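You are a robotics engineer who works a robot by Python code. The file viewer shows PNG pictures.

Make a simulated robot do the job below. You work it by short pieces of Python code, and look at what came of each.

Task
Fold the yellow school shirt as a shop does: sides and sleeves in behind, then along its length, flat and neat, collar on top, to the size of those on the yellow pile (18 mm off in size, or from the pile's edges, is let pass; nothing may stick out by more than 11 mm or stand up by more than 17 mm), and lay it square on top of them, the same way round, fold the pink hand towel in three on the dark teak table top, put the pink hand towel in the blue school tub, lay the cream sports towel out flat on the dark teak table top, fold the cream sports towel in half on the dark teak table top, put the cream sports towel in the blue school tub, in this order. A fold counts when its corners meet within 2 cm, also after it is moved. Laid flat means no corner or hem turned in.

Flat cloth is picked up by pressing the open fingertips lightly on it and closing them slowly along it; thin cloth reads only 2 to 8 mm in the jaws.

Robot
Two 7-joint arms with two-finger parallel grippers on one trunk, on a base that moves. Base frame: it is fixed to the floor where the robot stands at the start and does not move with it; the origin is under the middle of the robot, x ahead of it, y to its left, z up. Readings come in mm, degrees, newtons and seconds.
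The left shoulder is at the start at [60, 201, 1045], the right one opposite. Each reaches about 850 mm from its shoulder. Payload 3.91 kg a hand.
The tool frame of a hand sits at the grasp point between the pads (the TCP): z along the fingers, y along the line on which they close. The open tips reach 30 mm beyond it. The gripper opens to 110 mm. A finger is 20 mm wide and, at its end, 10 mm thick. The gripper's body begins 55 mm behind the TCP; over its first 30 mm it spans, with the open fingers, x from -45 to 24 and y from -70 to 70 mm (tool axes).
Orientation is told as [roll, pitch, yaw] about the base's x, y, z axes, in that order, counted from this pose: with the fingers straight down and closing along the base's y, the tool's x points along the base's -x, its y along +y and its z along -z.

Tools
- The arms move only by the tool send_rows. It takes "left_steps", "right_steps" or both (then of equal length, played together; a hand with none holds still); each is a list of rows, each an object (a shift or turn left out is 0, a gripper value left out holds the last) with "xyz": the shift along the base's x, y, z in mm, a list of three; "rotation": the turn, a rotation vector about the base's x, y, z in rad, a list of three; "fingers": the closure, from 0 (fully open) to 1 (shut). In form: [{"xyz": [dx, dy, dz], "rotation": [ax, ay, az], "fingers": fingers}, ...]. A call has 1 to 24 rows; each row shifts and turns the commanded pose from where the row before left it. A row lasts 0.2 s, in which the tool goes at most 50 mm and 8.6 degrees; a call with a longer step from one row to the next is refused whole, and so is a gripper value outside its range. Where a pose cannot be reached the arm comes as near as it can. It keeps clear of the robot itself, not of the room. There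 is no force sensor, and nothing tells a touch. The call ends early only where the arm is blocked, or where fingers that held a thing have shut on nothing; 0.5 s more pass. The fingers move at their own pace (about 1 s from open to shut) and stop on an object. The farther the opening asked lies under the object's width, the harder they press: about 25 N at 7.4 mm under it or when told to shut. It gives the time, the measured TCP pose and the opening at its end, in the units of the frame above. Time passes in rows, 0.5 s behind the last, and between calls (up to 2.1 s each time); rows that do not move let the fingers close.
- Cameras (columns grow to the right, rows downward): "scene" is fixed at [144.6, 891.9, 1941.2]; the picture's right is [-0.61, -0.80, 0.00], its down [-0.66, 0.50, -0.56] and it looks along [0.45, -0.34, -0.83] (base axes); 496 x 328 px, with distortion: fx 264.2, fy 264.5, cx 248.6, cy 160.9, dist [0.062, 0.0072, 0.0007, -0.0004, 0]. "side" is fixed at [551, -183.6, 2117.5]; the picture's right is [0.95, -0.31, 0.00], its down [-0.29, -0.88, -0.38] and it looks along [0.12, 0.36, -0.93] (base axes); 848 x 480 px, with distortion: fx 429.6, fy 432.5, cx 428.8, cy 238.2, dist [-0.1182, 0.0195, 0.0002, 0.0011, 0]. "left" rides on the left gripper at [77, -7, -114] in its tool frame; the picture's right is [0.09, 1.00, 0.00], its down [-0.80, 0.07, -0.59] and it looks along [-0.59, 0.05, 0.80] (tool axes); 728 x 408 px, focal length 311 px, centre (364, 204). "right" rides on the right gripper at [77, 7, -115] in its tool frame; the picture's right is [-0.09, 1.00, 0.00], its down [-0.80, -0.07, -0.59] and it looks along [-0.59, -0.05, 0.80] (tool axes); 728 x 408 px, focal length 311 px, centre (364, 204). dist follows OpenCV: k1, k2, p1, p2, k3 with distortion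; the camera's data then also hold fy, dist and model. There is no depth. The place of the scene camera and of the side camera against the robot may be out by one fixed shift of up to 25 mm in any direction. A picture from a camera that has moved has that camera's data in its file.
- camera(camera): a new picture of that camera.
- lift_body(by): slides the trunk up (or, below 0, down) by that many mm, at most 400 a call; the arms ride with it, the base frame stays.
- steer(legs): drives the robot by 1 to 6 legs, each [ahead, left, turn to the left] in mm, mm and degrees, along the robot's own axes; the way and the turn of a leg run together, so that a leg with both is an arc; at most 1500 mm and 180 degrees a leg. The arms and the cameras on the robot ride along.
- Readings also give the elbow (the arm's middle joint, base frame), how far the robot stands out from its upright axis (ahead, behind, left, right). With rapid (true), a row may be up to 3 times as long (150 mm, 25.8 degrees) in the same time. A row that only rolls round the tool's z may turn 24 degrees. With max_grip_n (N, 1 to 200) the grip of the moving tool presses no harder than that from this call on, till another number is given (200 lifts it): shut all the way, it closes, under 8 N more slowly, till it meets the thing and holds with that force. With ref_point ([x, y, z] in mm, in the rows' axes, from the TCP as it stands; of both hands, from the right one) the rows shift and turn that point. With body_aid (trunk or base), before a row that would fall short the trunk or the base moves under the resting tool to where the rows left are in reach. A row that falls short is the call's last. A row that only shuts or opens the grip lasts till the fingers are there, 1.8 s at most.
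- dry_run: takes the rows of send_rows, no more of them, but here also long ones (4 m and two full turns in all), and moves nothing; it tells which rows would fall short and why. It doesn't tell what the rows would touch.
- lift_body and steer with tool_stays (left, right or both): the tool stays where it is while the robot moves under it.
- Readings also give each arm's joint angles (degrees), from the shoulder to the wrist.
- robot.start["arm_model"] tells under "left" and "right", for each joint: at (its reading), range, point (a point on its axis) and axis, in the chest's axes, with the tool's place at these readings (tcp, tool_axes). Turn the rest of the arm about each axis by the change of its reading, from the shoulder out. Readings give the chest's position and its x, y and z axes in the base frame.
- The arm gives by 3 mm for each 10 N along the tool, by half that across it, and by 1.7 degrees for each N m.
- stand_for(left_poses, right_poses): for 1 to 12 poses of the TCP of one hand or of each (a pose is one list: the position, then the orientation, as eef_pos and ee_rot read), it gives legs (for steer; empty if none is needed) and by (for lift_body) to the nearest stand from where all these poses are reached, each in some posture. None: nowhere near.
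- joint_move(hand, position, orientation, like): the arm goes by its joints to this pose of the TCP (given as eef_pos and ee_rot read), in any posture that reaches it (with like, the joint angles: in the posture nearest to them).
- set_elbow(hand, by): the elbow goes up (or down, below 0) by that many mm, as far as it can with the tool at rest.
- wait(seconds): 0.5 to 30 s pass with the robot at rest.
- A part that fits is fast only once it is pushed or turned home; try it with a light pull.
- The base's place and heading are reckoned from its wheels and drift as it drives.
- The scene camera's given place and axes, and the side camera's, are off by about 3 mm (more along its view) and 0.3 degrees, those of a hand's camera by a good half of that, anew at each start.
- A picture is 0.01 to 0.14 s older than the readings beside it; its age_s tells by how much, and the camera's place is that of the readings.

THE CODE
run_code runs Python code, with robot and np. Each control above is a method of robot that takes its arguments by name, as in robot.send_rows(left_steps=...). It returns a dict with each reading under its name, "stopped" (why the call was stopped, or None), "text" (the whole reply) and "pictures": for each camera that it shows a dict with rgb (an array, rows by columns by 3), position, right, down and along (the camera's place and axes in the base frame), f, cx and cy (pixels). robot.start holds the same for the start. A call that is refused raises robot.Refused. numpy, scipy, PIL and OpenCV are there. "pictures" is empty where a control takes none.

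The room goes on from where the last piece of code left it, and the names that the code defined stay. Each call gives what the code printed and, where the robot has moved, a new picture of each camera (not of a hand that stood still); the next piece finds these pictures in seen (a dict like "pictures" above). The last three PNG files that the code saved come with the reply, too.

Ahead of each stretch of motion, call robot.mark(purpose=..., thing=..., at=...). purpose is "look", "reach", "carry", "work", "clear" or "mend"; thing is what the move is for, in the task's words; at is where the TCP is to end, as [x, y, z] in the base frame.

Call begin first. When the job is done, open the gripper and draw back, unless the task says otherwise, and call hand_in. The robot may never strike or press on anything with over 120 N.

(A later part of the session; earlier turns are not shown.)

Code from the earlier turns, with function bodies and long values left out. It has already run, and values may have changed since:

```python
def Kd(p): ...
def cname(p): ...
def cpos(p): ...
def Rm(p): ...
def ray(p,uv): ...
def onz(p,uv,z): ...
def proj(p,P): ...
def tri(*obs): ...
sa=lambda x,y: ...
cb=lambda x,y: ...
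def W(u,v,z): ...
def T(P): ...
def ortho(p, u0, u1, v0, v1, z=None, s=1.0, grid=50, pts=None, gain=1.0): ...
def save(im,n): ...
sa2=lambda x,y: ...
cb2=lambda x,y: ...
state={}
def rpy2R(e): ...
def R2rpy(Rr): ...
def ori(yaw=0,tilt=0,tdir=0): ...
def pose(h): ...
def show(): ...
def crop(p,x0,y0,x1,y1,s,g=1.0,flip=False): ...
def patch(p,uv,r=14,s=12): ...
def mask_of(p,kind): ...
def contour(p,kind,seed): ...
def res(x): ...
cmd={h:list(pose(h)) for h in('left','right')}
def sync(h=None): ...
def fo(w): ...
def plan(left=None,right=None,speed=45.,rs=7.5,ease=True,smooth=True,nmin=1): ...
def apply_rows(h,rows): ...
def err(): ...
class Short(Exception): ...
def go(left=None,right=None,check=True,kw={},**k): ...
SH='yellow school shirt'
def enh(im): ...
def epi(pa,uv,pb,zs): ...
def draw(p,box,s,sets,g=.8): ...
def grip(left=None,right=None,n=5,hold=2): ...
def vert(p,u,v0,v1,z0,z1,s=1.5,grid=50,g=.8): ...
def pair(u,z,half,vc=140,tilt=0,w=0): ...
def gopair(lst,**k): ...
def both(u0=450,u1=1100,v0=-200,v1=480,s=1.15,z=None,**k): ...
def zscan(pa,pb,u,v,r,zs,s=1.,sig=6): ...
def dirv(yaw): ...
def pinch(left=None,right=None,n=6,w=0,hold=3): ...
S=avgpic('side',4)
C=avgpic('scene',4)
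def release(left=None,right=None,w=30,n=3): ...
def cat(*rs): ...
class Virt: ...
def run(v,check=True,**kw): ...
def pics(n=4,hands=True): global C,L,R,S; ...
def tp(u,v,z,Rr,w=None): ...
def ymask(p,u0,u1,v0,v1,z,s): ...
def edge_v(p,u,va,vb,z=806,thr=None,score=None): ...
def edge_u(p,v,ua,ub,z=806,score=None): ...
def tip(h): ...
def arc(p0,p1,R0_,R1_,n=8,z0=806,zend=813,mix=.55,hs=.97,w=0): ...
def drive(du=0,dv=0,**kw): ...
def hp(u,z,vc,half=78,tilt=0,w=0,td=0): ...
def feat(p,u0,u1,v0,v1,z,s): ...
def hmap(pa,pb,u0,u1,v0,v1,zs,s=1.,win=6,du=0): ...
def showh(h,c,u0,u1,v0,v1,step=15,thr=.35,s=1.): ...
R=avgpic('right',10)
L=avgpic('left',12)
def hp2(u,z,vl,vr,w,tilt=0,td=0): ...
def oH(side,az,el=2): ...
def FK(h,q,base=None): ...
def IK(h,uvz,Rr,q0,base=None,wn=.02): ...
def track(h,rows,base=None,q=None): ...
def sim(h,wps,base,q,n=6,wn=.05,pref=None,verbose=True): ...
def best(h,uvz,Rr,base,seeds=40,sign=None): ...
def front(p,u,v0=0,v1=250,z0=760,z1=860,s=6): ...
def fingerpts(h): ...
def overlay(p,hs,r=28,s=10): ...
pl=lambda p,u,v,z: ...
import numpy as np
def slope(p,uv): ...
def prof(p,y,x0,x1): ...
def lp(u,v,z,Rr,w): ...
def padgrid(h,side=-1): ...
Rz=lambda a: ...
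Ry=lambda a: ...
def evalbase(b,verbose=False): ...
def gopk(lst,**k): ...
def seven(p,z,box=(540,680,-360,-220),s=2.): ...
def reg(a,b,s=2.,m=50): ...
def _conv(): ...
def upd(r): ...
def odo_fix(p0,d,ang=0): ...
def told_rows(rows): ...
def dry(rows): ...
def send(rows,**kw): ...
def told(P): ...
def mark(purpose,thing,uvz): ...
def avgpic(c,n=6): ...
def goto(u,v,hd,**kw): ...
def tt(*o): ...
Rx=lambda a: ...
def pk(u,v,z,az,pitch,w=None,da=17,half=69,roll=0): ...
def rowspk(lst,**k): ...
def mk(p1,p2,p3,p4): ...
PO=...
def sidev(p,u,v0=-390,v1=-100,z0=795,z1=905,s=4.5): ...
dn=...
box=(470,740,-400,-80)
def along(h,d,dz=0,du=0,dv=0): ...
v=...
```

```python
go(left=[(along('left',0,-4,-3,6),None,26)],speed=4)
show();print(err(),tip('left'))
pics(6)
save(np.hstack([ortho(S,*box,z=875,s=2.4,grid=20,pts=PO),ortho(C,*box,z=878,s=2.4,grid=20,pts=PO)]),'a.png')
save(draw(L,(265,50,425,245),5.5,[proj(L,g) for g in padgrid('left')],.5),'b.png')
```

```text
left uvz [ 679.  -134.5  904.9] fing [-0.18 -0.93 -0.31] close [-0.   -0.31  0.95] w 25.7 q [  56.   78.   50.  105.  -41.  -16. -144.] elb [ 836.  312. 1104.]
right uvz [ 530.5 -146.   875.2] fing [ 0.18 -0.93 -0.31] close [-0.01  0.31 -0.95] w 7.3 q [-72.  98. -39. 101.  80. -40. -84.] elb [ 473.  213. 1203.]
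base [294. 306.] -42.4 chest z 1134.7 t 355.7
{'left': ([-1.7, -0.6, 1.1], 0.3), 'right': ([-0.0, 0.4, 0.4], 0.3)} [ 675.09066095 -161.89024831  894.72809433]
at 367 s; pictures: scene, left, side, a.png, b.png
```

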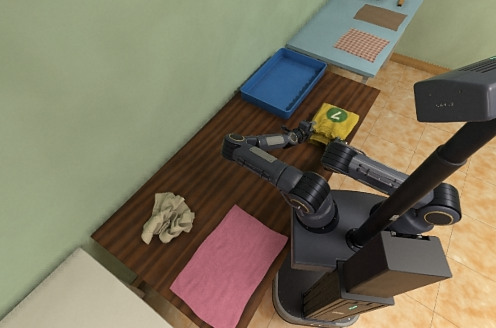

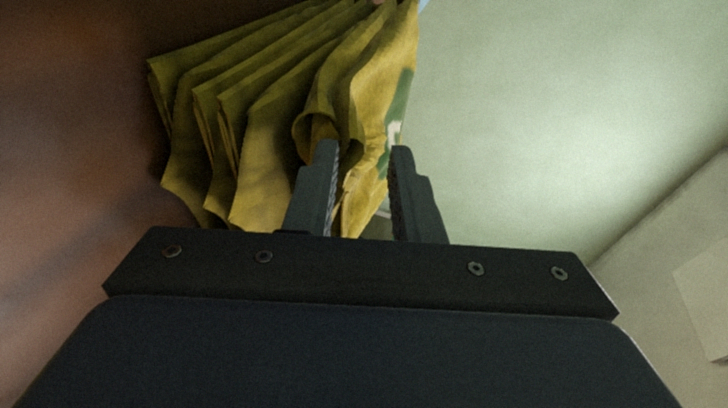

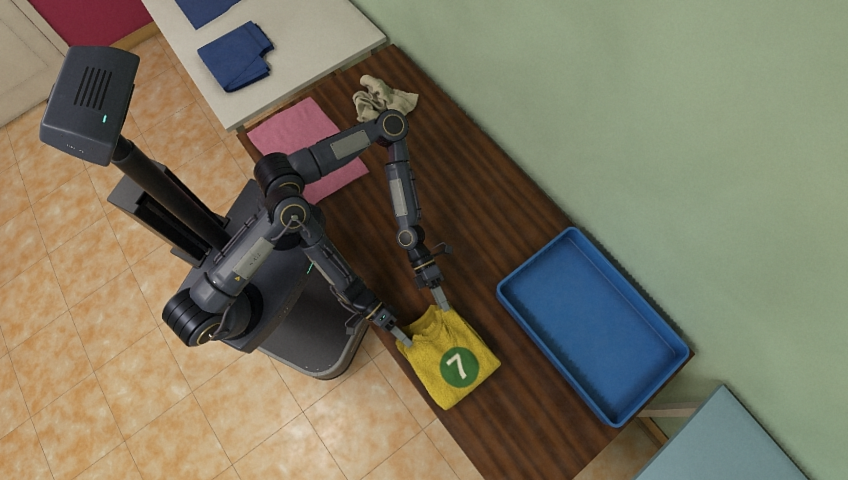

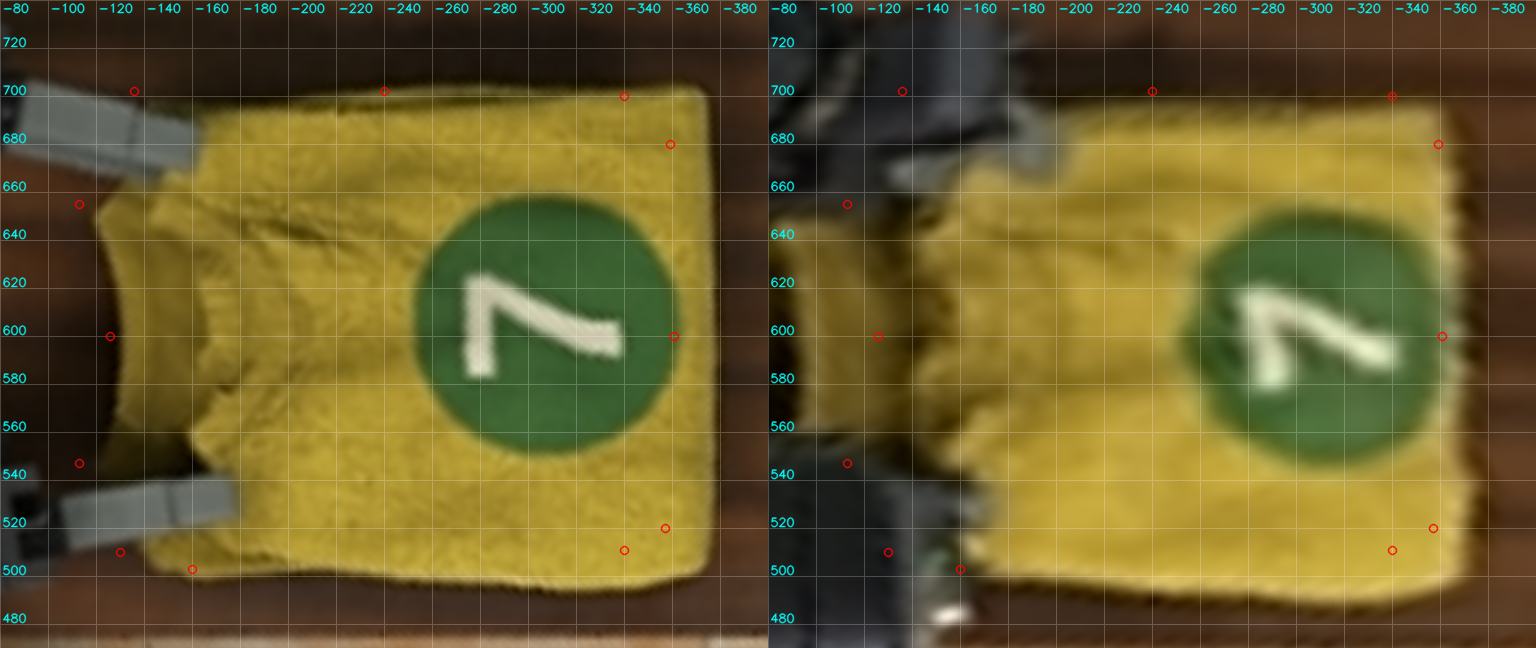

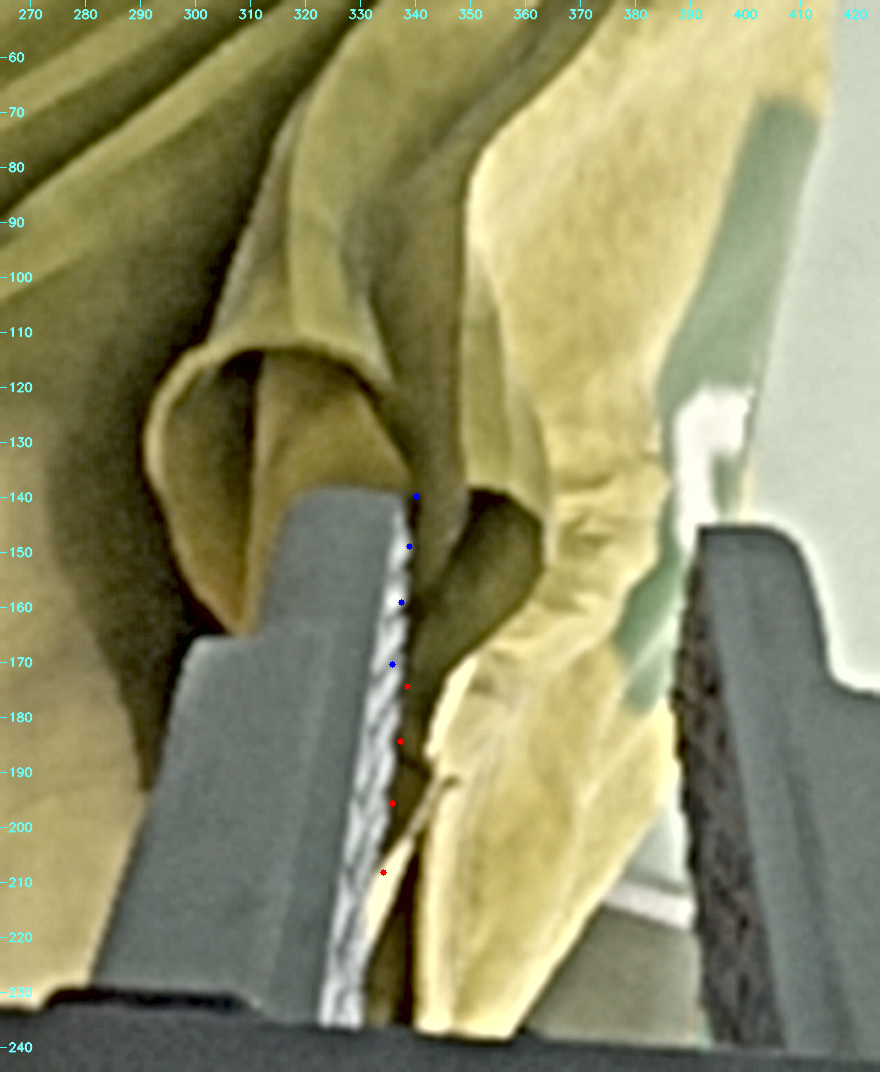

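```python
pinch(left=(0,0,-1),n=4,hold=2)
show()
with Virt() as v:
    v.add({'right':[{'xyz':W(0,0,z).tolist(),'fingers':fo(26)} for z in(2,4,3)]})
    v.add(plan(right=[(along('right',-7,9),None,26)],speed=5))
run(v)
show();print(err(),tip('left'),tip('right'))
pics(6)
save(np.hstack([ortho(S,*box,z=875,s=2.4,grid=20,pts=PO),ortho(C,*box,z=878,s=2.4,grid=20,pts=PO)]),'a.png')
save(np.hstack([draw(L,(275,50,415,245),5,[proj(L,g) for g in padgrid('left')],.5),draw(R,(305,50,455,245),5,[proj(R,g) for g in padgrid('right')],.6)]),'b.png')
```

```text
left uvz [ 679.1 -134.3  903.8] fing [-0.18 -0.94 -0.3 ] close [-0.   -0.3   0.95] w 2.6 q [  56.   79.   51.  105.  -42.  -16. -144.] elb [ 836.  313. 1100.]
right uvz [ 530.5 -146.   875.2] fing [ 0.18 -0.93 -0.31] close [-0.01  0.31 -0.95] w 7.3 q [-72.  98. -39. 101.  80. -40. -84.] elb [ 473.  213. 1203.]
base [294. 306.] -42.4 chest z 1134.7 t 371.2
left uvz [ 679.1 -134.3  903.8] fing [-0.18 -0.94 -0.3 ] close [-0.   -0.3   0.95] w 2.6 q [  56.   79.   51.  105.  -42.  -16. -144.] elb [ 836.  313. 1100.]
right uvz [ 528.9 -139.2  894.8] fing [ 0.18 -0.93 -0.31] close [-0.02  0.31 -0.95] w 26.3 q [-74.  94. -39. 104.  80. -40. -85.] elb [ 466.  220. 1222.]
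base [294. 306.] -42.4 chest z 1134.7 t 373.6
{'left': ([-1.6, -0.4, 1.0], 0.4), 'right': ([-0.4, 0.6, -0.1], 0.2)} [ 675.09066095 -161.89024831  893.72809433] [ 534.58778305 -167.91297998  885.7496028 ]
at 374 s; pictures: scene, right, left, side, a.png, b.png
```

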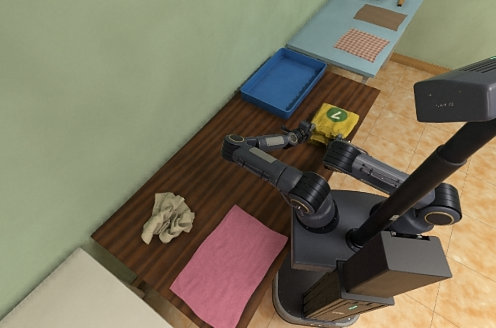

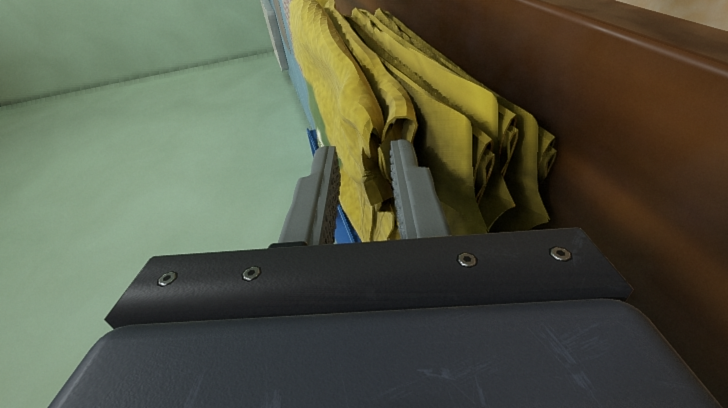

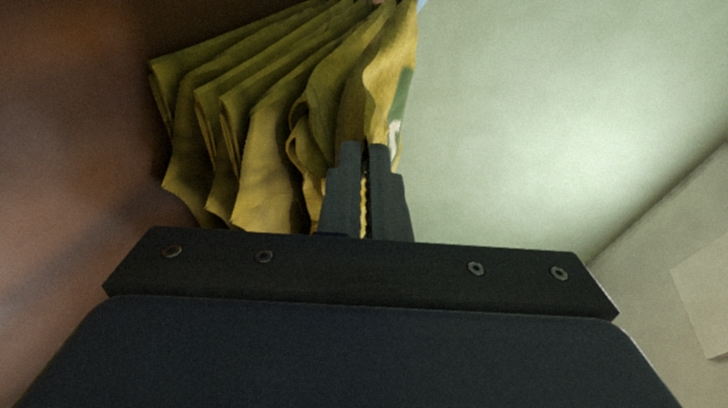

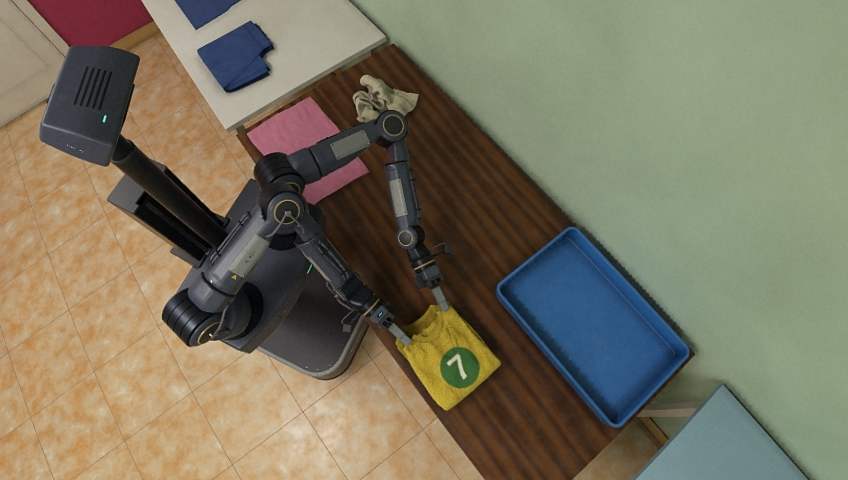

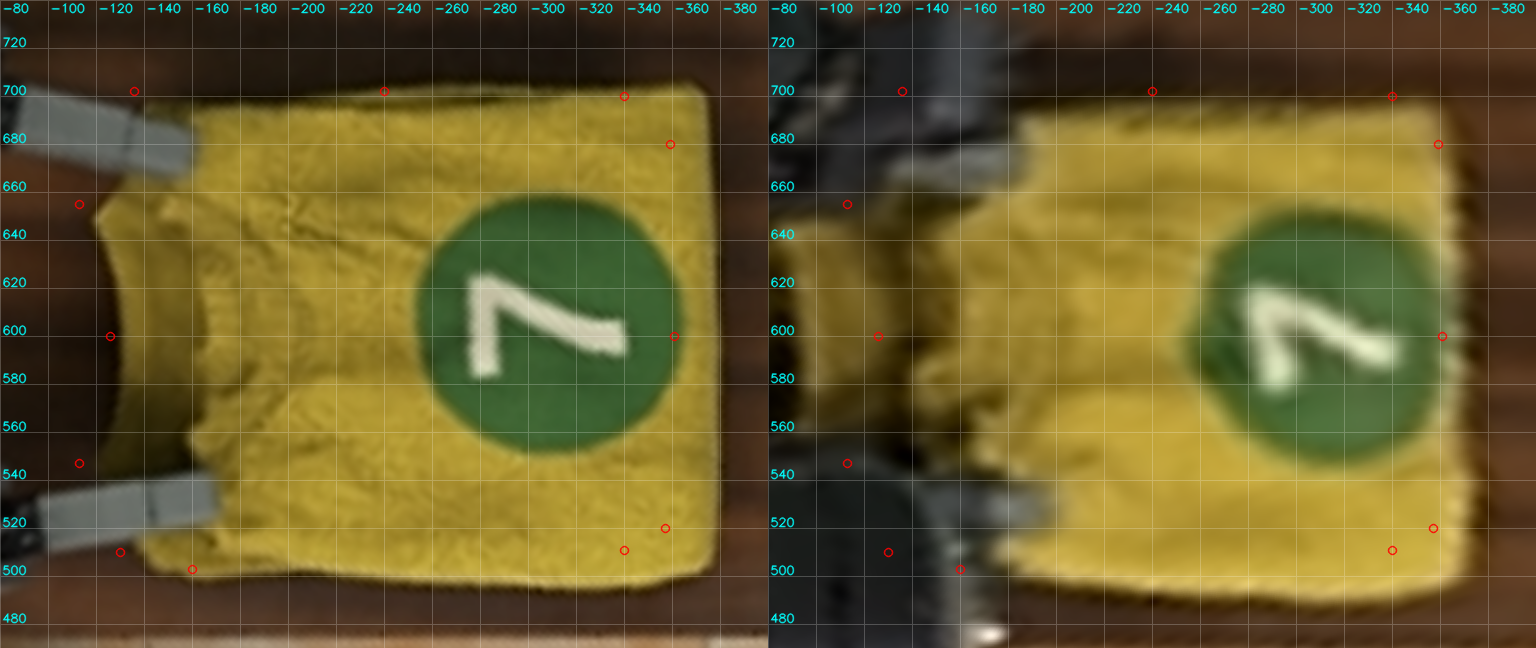

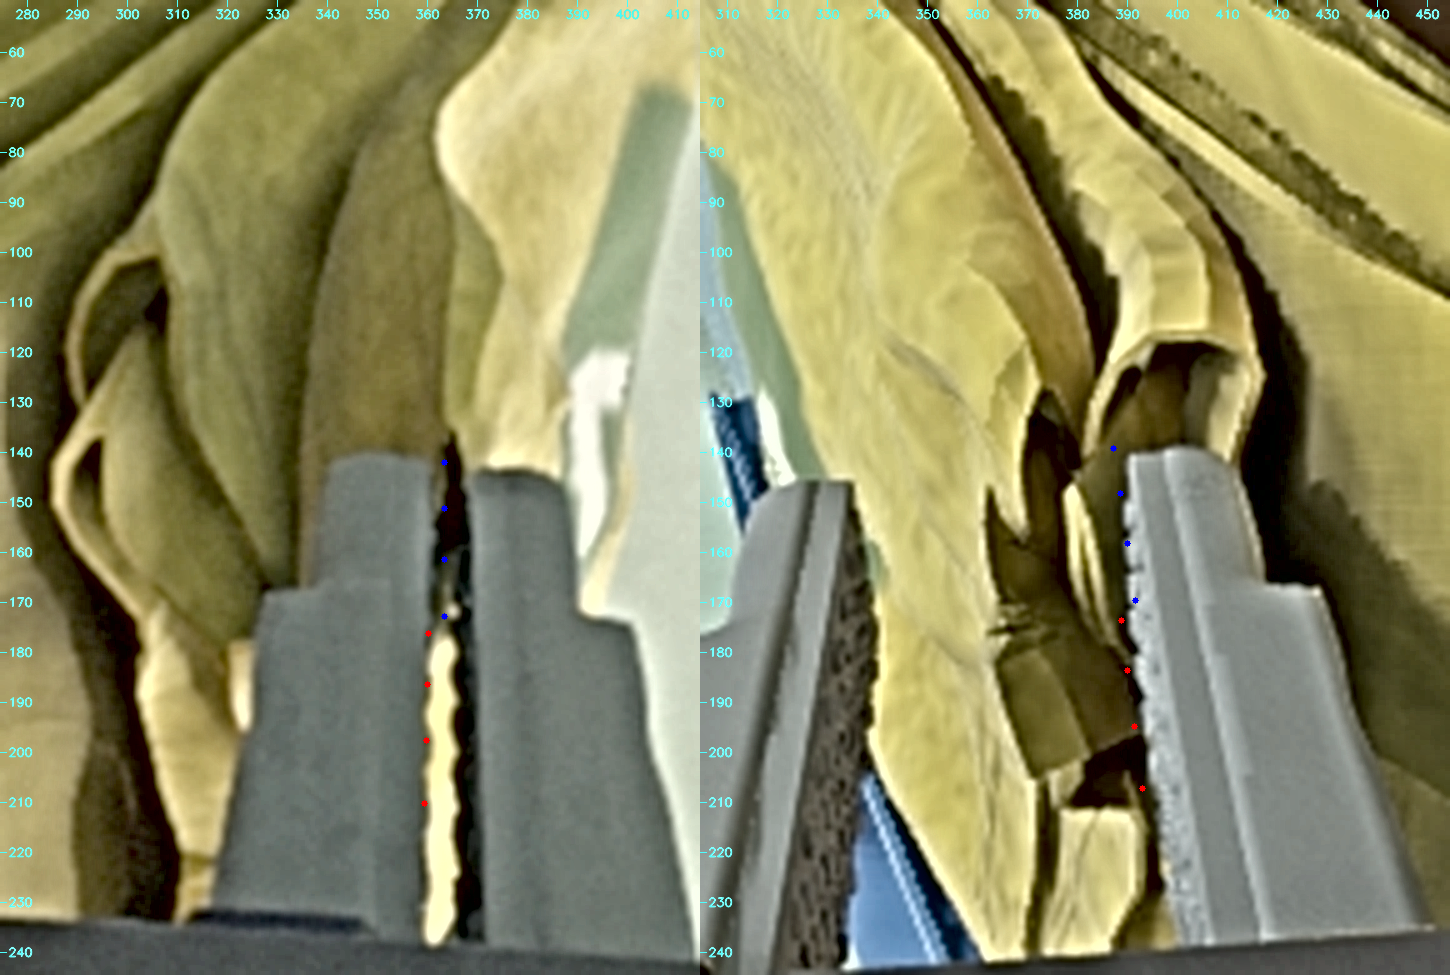

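```python
go(right=[(along('right',0,9,13,3),None,26)],speed=6)
show();print(err(),tip('left'),tip('right'))
pics(6)
save(np.hstack([ortho(S,*box,z=880,s=2.4,grid=20,pts=PO),ortho(C,*box,z=880,s=2.4,grid=20,pts=PO)]),'a.png')
save(draw(R,(305,50,465,245),5.5,[proj(R,g) for g in padgrid('right')],.6),'b.png')
```

```text
left uvz [ 679.1 -134.3  903.8] fing [-0.18 -0.94 -0.3 ] close [-0.   -0.3   0.95] w 2.6 q [  56.   79.   51.  105.  -42.  -16. -144.] elb [ 836.  313. 1100.]
right uvz [ 541.7 -136.6  903.2] fing [ 0.18 -0.93 -0.31] close [-0.02  0.31 -0.95] w 26.3 q [-74.  93. -39. 103.  83. -39. -90.] elb [ 463.  219. 1230.]
base [294. 306.] -42.4 chest z 1134.7 t 375.2
{'left': ([-1.6, -0.4, 1.0], 0.4), 'right': ([-0.6, 0.2, -0.7], 0.2)} [ 675.09066095 -161.89024831  893.72809433] [ 547.585895   -164.90956766  894.7496028 ]
at 375 s; pictures: scene, right, side, a.png, b.png
```

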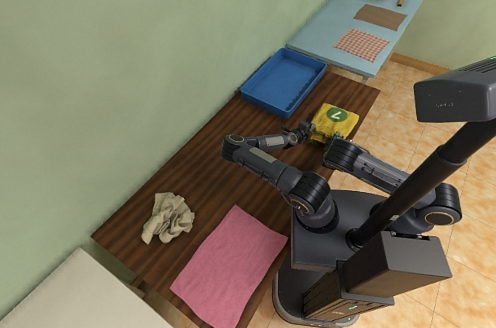

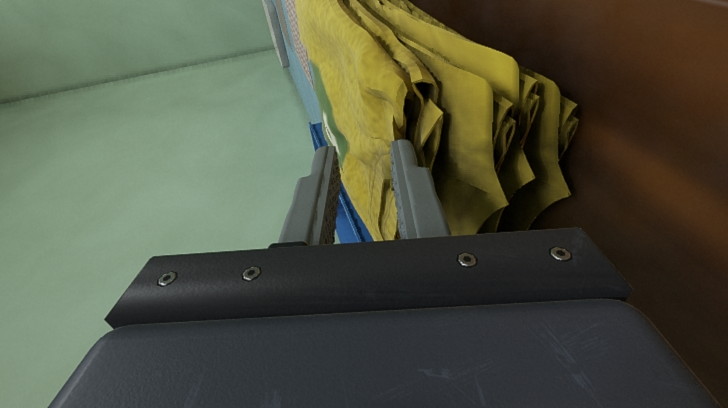

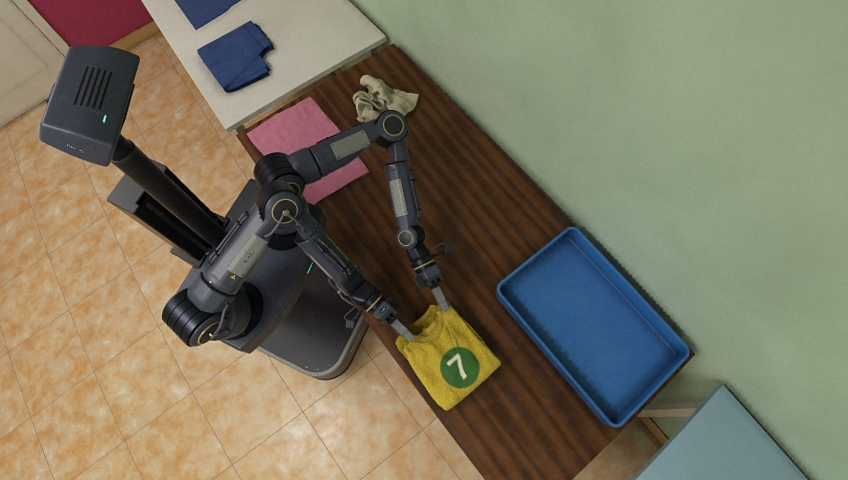

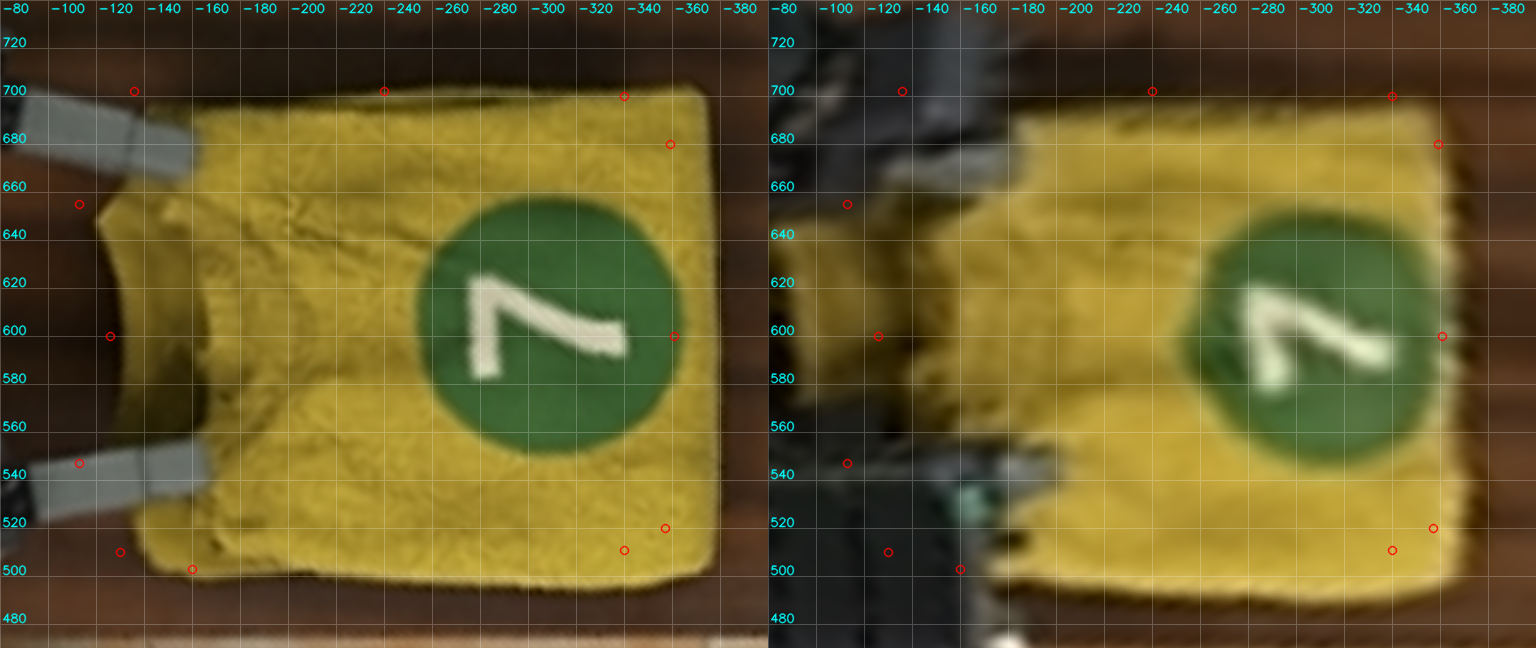

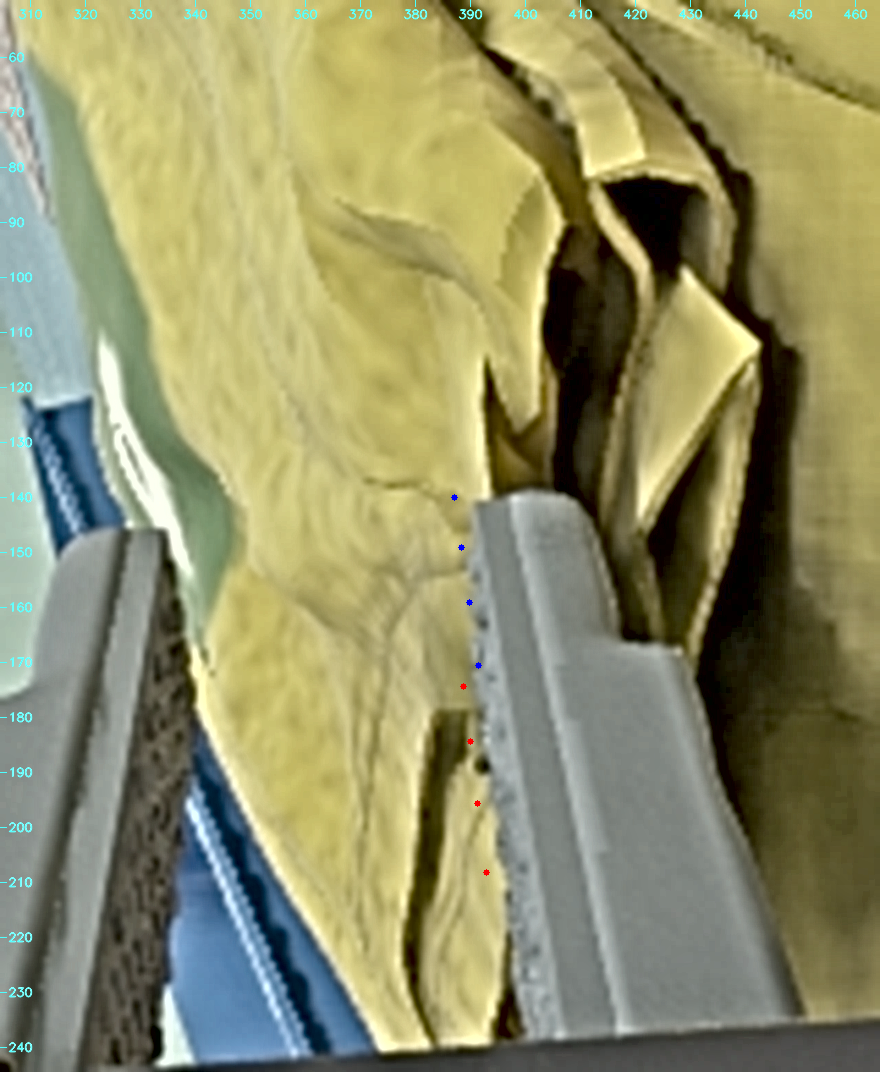

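```python
oR2=oH('right',-79,10);oL2=oH('left',-101,12)
mark('work',SH,(680,-110,905))
go(left=[tp(675,-160,896,cmd['left'][1],0),tp(676,-139,899,oL2,0)],
   right=[lp(546,-158,871,oR2,28),lp(546,-162,871,oR2,28)],speed=6,rs=3)
show();print(err(),tip('left'),tip('right'))
pics(6)
save(np.hstack([ortho(S,*box,z=880,s=2.4,grid=20,pts=PO),ortho(C,*box,z=880,s=2.4,grid=20,pts=PO)]),'a.png')
save(np.hstack([draw(L,(275,50,415,245),5,[proj(L,g) for g in padgrid('left')],.5),draw(R,(305,50,455,245),5,[proj(R,g) for g in padgrid('right')],.6)]),'b.png')
```

```text
left uvz [ 680.4 -111.   906.5] fing [-0.19 -0.96 -0.21] close [-0.04 -0.21  0.98] w 2.6 q [  66.   87.   56.  108.  -52.  -12. -148.] elb [ 827.  362. 1048.]
right uvz [ 540.4 -134.7  889.7] fing [ 0.19 -0.97 -0.17] close [-0.03  0.17 -0.98] w 26.3 q [-73.  99. -37.  99.  85. -49. -89.] elb [ 472.  220. 1194.]
base [294. 306.] -42.4 chest z 1134.9 t 377.2
{'left': ([-1.2, -0.8, 1.3], 0.2), 'right': ([-0.4, 0.7, -0.3], 0.1)} [ 675.99958657 -139.00455511  899.00306549] [ 546.46971118 -164.3872928   884.79031559]
at 378 s; pictures: scene, right, left, side, a.png, b.png
```

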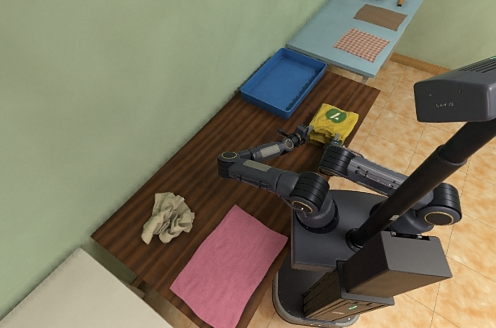

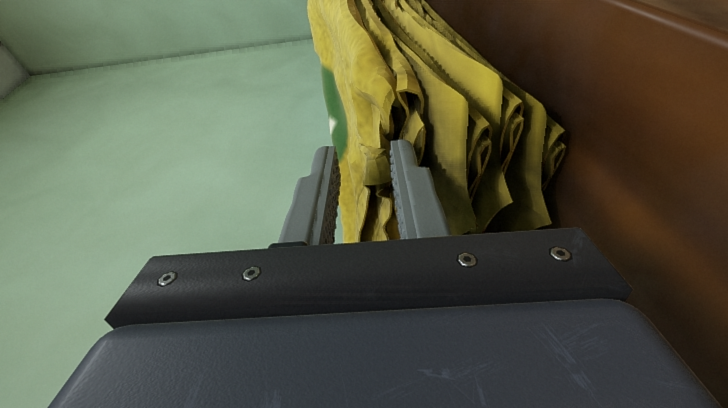

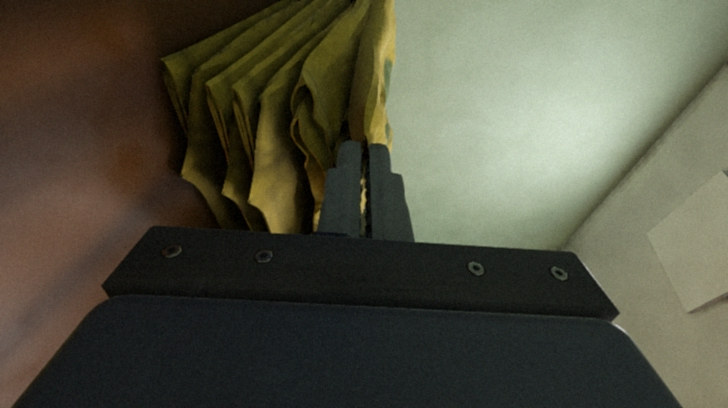

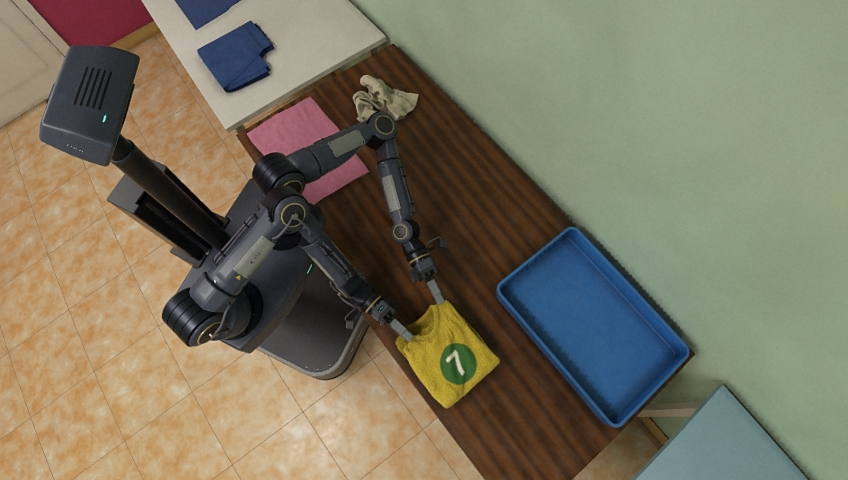

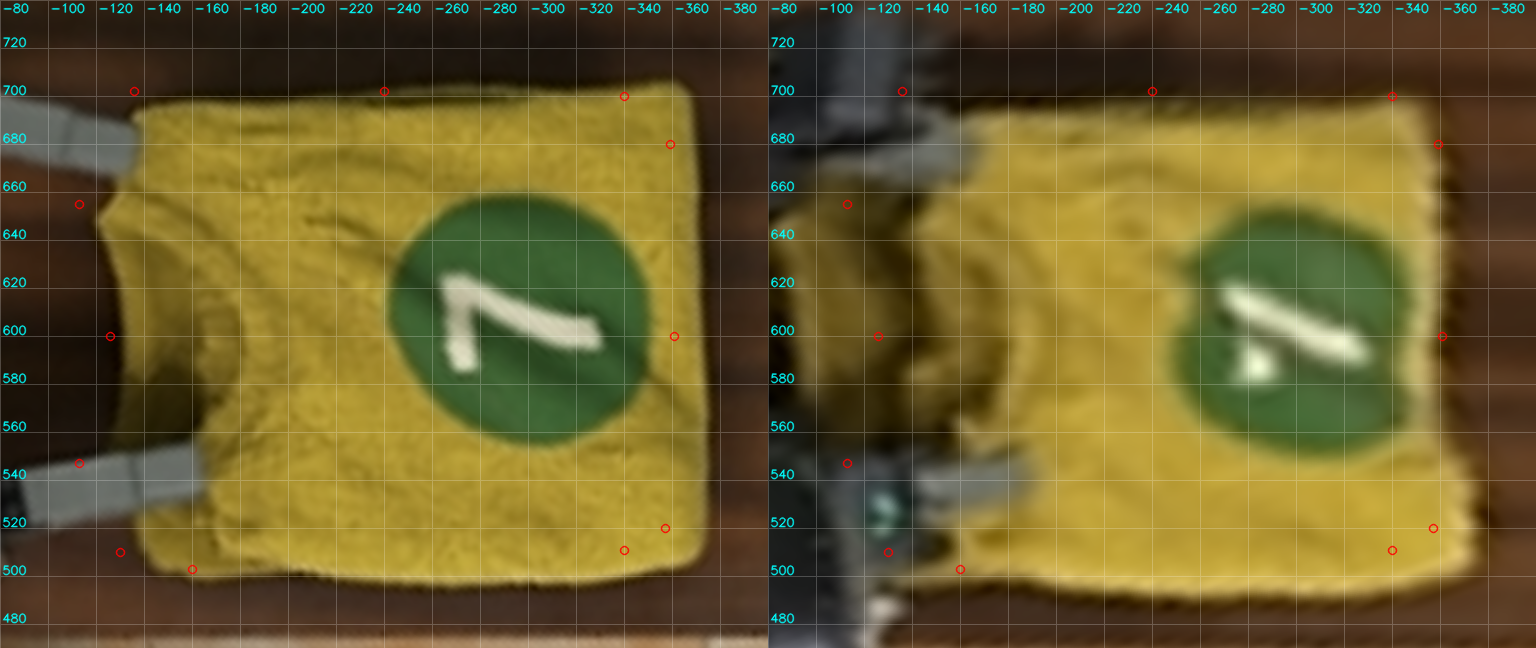

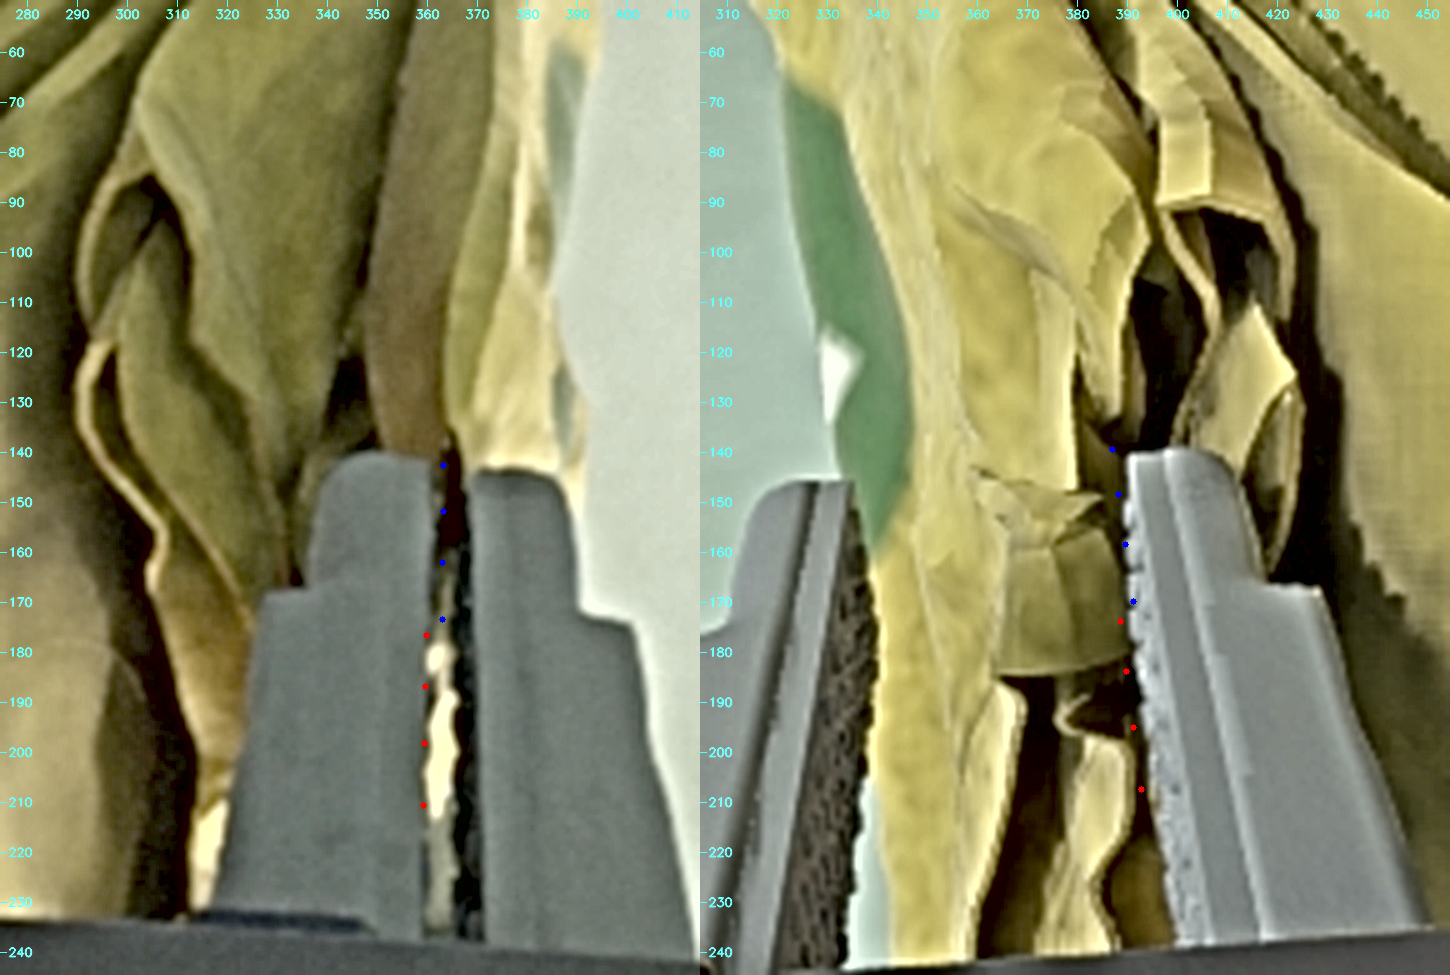

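```python
go(right=[lp(546,-159,866.5,oR2,30),lp(546,-168,866,oR2,30),lp(546,-177,868,oR2,30)],speed=5,smooth=False)
show();print(err(),tip('left'),tip('right'))
pics(6)
save(np.hstack([ortho(S,*box,z=880,s=2.4,grid=20,pts=PO),ortho(C,*box,z=880,s=2.4,grid=20,pts=PO)]),'a.png')
save(draw(R,(305,50,465,245),5.5,[proj(R,g) for g in padgrid('right')],.6),'b.png')
```

```text
left uvz [ 680.7 -111.2  906.6] fing [-0.19 -0.96 -0.21] close [-0.04 -0.21  0.98] w 2.6 q [  66.   87.   56.  108.  -52.  -12. -148.] elb [ 827.  361. 1048.]
right uvz [ 540.7 -150.5  887.4] fing [ 0.19 -0.97 -0.18] close [-0.03  0.17 -0.98] w 30.3 q [-71. 100. -38.  98.  83. -48. -89.] elb [ 475.  210. 1190.]
base [294. 306.] -42.4 chest z 1134.9 t 379.6
{'left': ([-0.9, -1.0, 1.4], 0.2), 'right': ([-0.2, 0.0, -0.6], 0.1)} [ 675.99958657 -139.00455511  899.00306549] [ 546.50706537 -179.5601038   882.77057015]
at 390 s; pictures: scene, right, side, a.png, b.png
```

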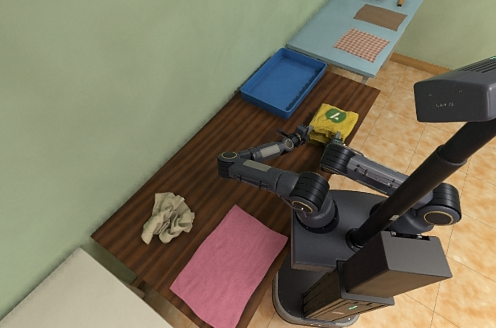

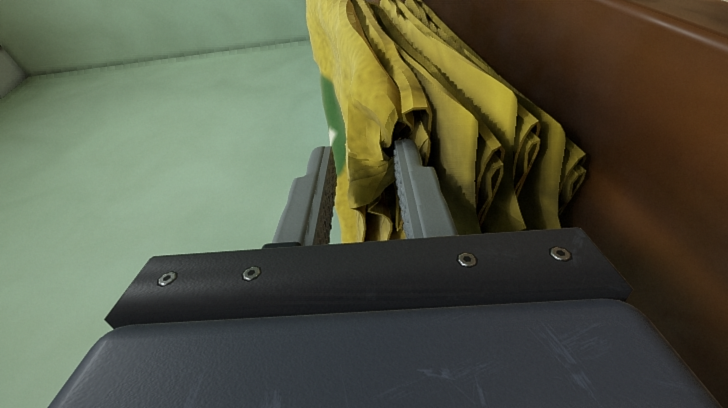

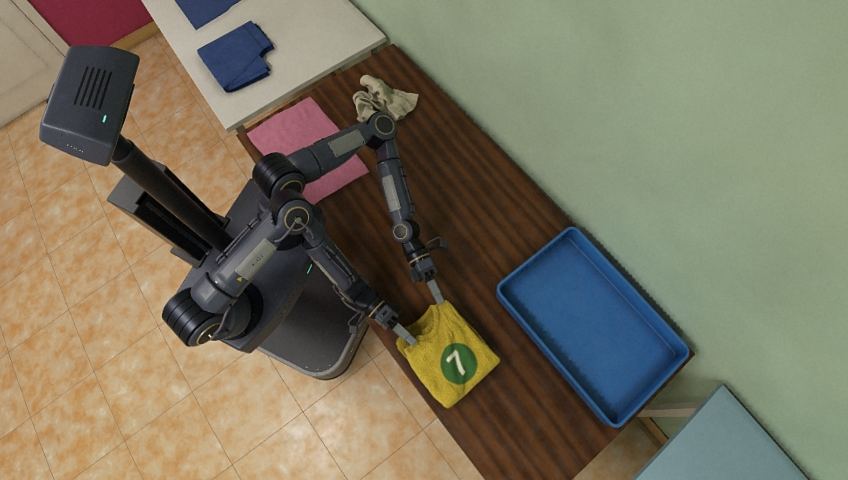

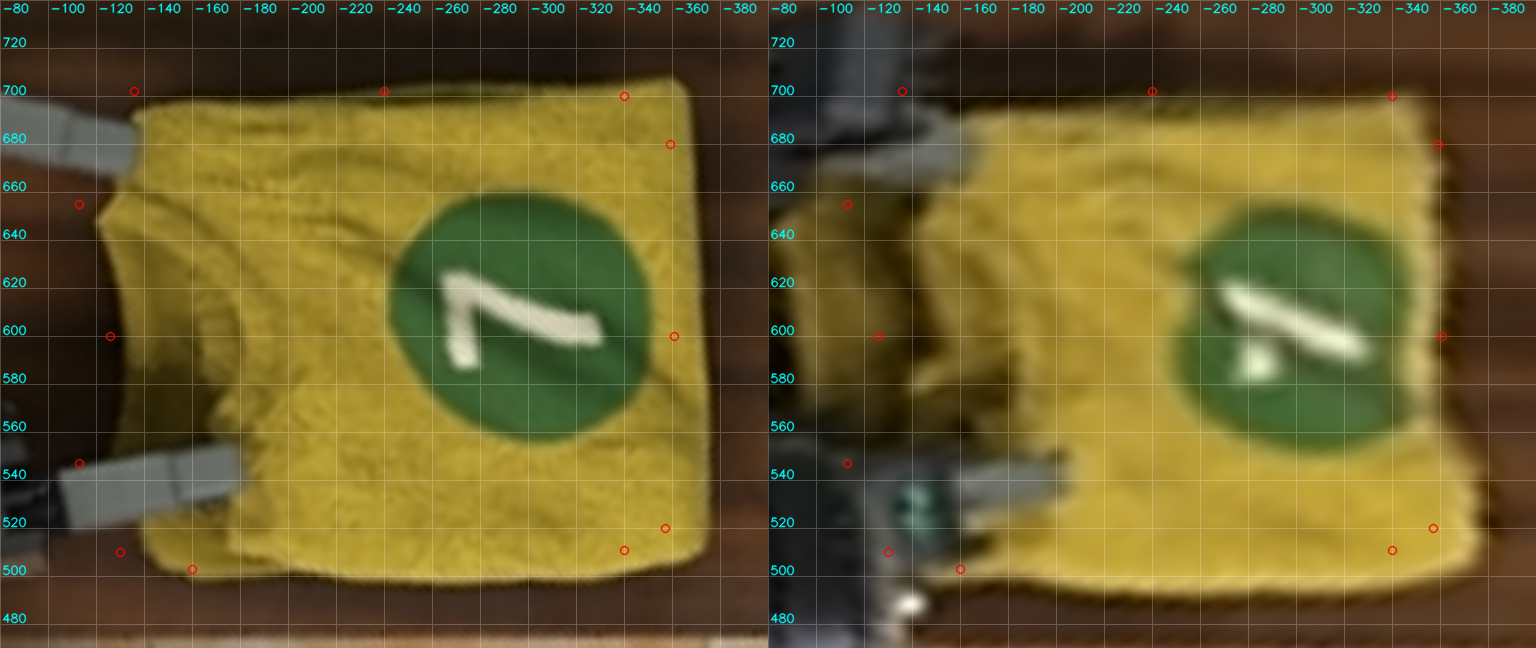

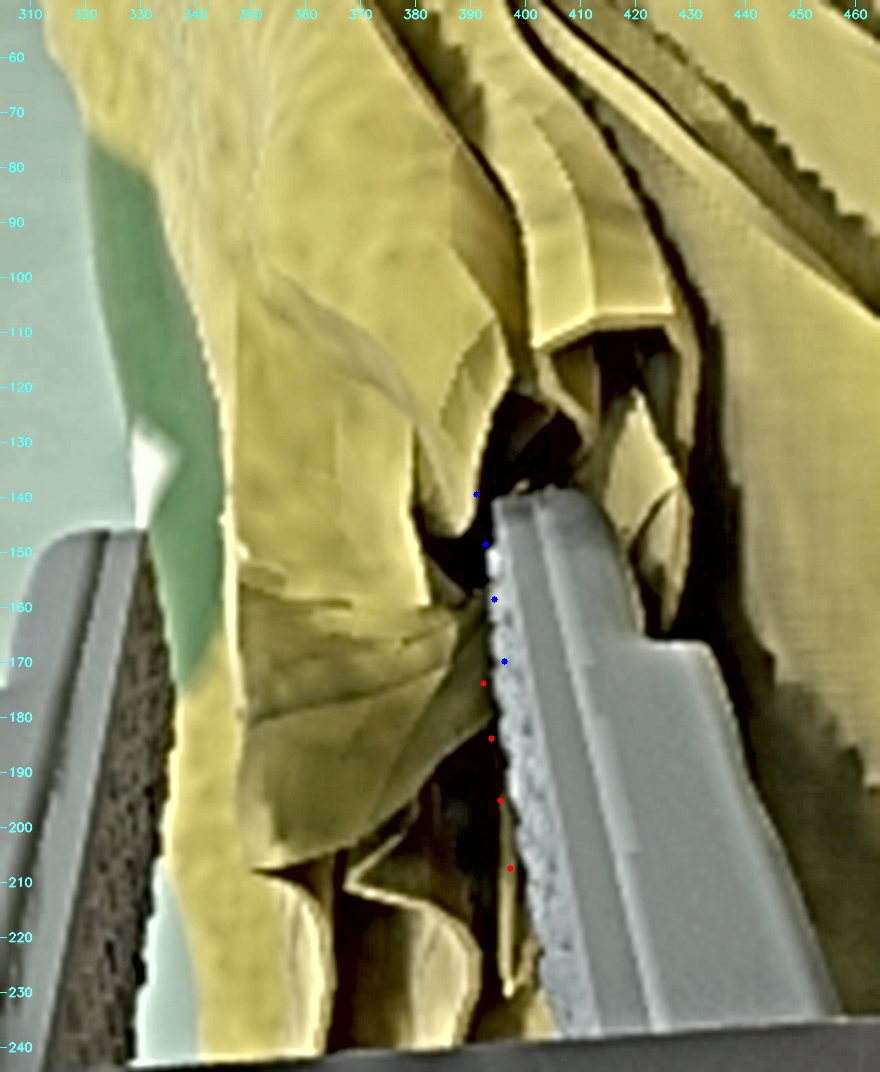

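```python
pinch(right=(0,0,0.5),n=4,hold=2)
print(state['right_grip_width'])
if state['right_grip_width']>1.5:
    mark('work',SH,(536,-110,890))
    go(left=[tp(676,-138,897,oL2,0),tp(677,-132,884,oL2,0)],right=[tp(544,-158,893,oR2,0),tp(541,-139,884,oR2,0)],speed=7)
show();print(err(),tip('left'),tip('right'))
pics(6)
save(np.hstack([ortho(S,*box,z=875,s=2.4,grid=20,pts=PO),ortho(C,*box,z=880,s=2.4,grid=20,pts=PO)]),'a.png')
save(np.hstack([enh(crop(L,260,0,440,245,4,.55)),enh(crop(R,290,0,470,245,4,.6))]),'b.png')
```

```text
3.1
left uvz [ 681.6 -104.7  891.5] fing [-0.19 -0.96 -0.21] close [-0.04 -0.21  0.98] w 2.6 q [  61.   80.   46.  107.  -68.  -22. -126.] elb [ 836.  339. 1088.]
right uvz [ 534.6 -110.2  888.5] fing [ 0.19 -0.97 -0.17] close [-0.03  0.17 -0.98] w 3.1 q [-76.  98. -34. 101.  87. -52. -89.] elb [ 468.  235. 1199.]
base [294. 306.] -42.4 chest z 1134.5 t 403.6
{'left': ([-1.0, -1.5, 1.3], 0.2), 'right': ([-0.8, -0.2, -0.7], 0.3)} [ 677.0059345  -131.99863163  884.00306549] [ 540.99862185 -139.00517747  883.99057015]
at 404 s; pictures: scene, right, left, side, a.png, b.png
```

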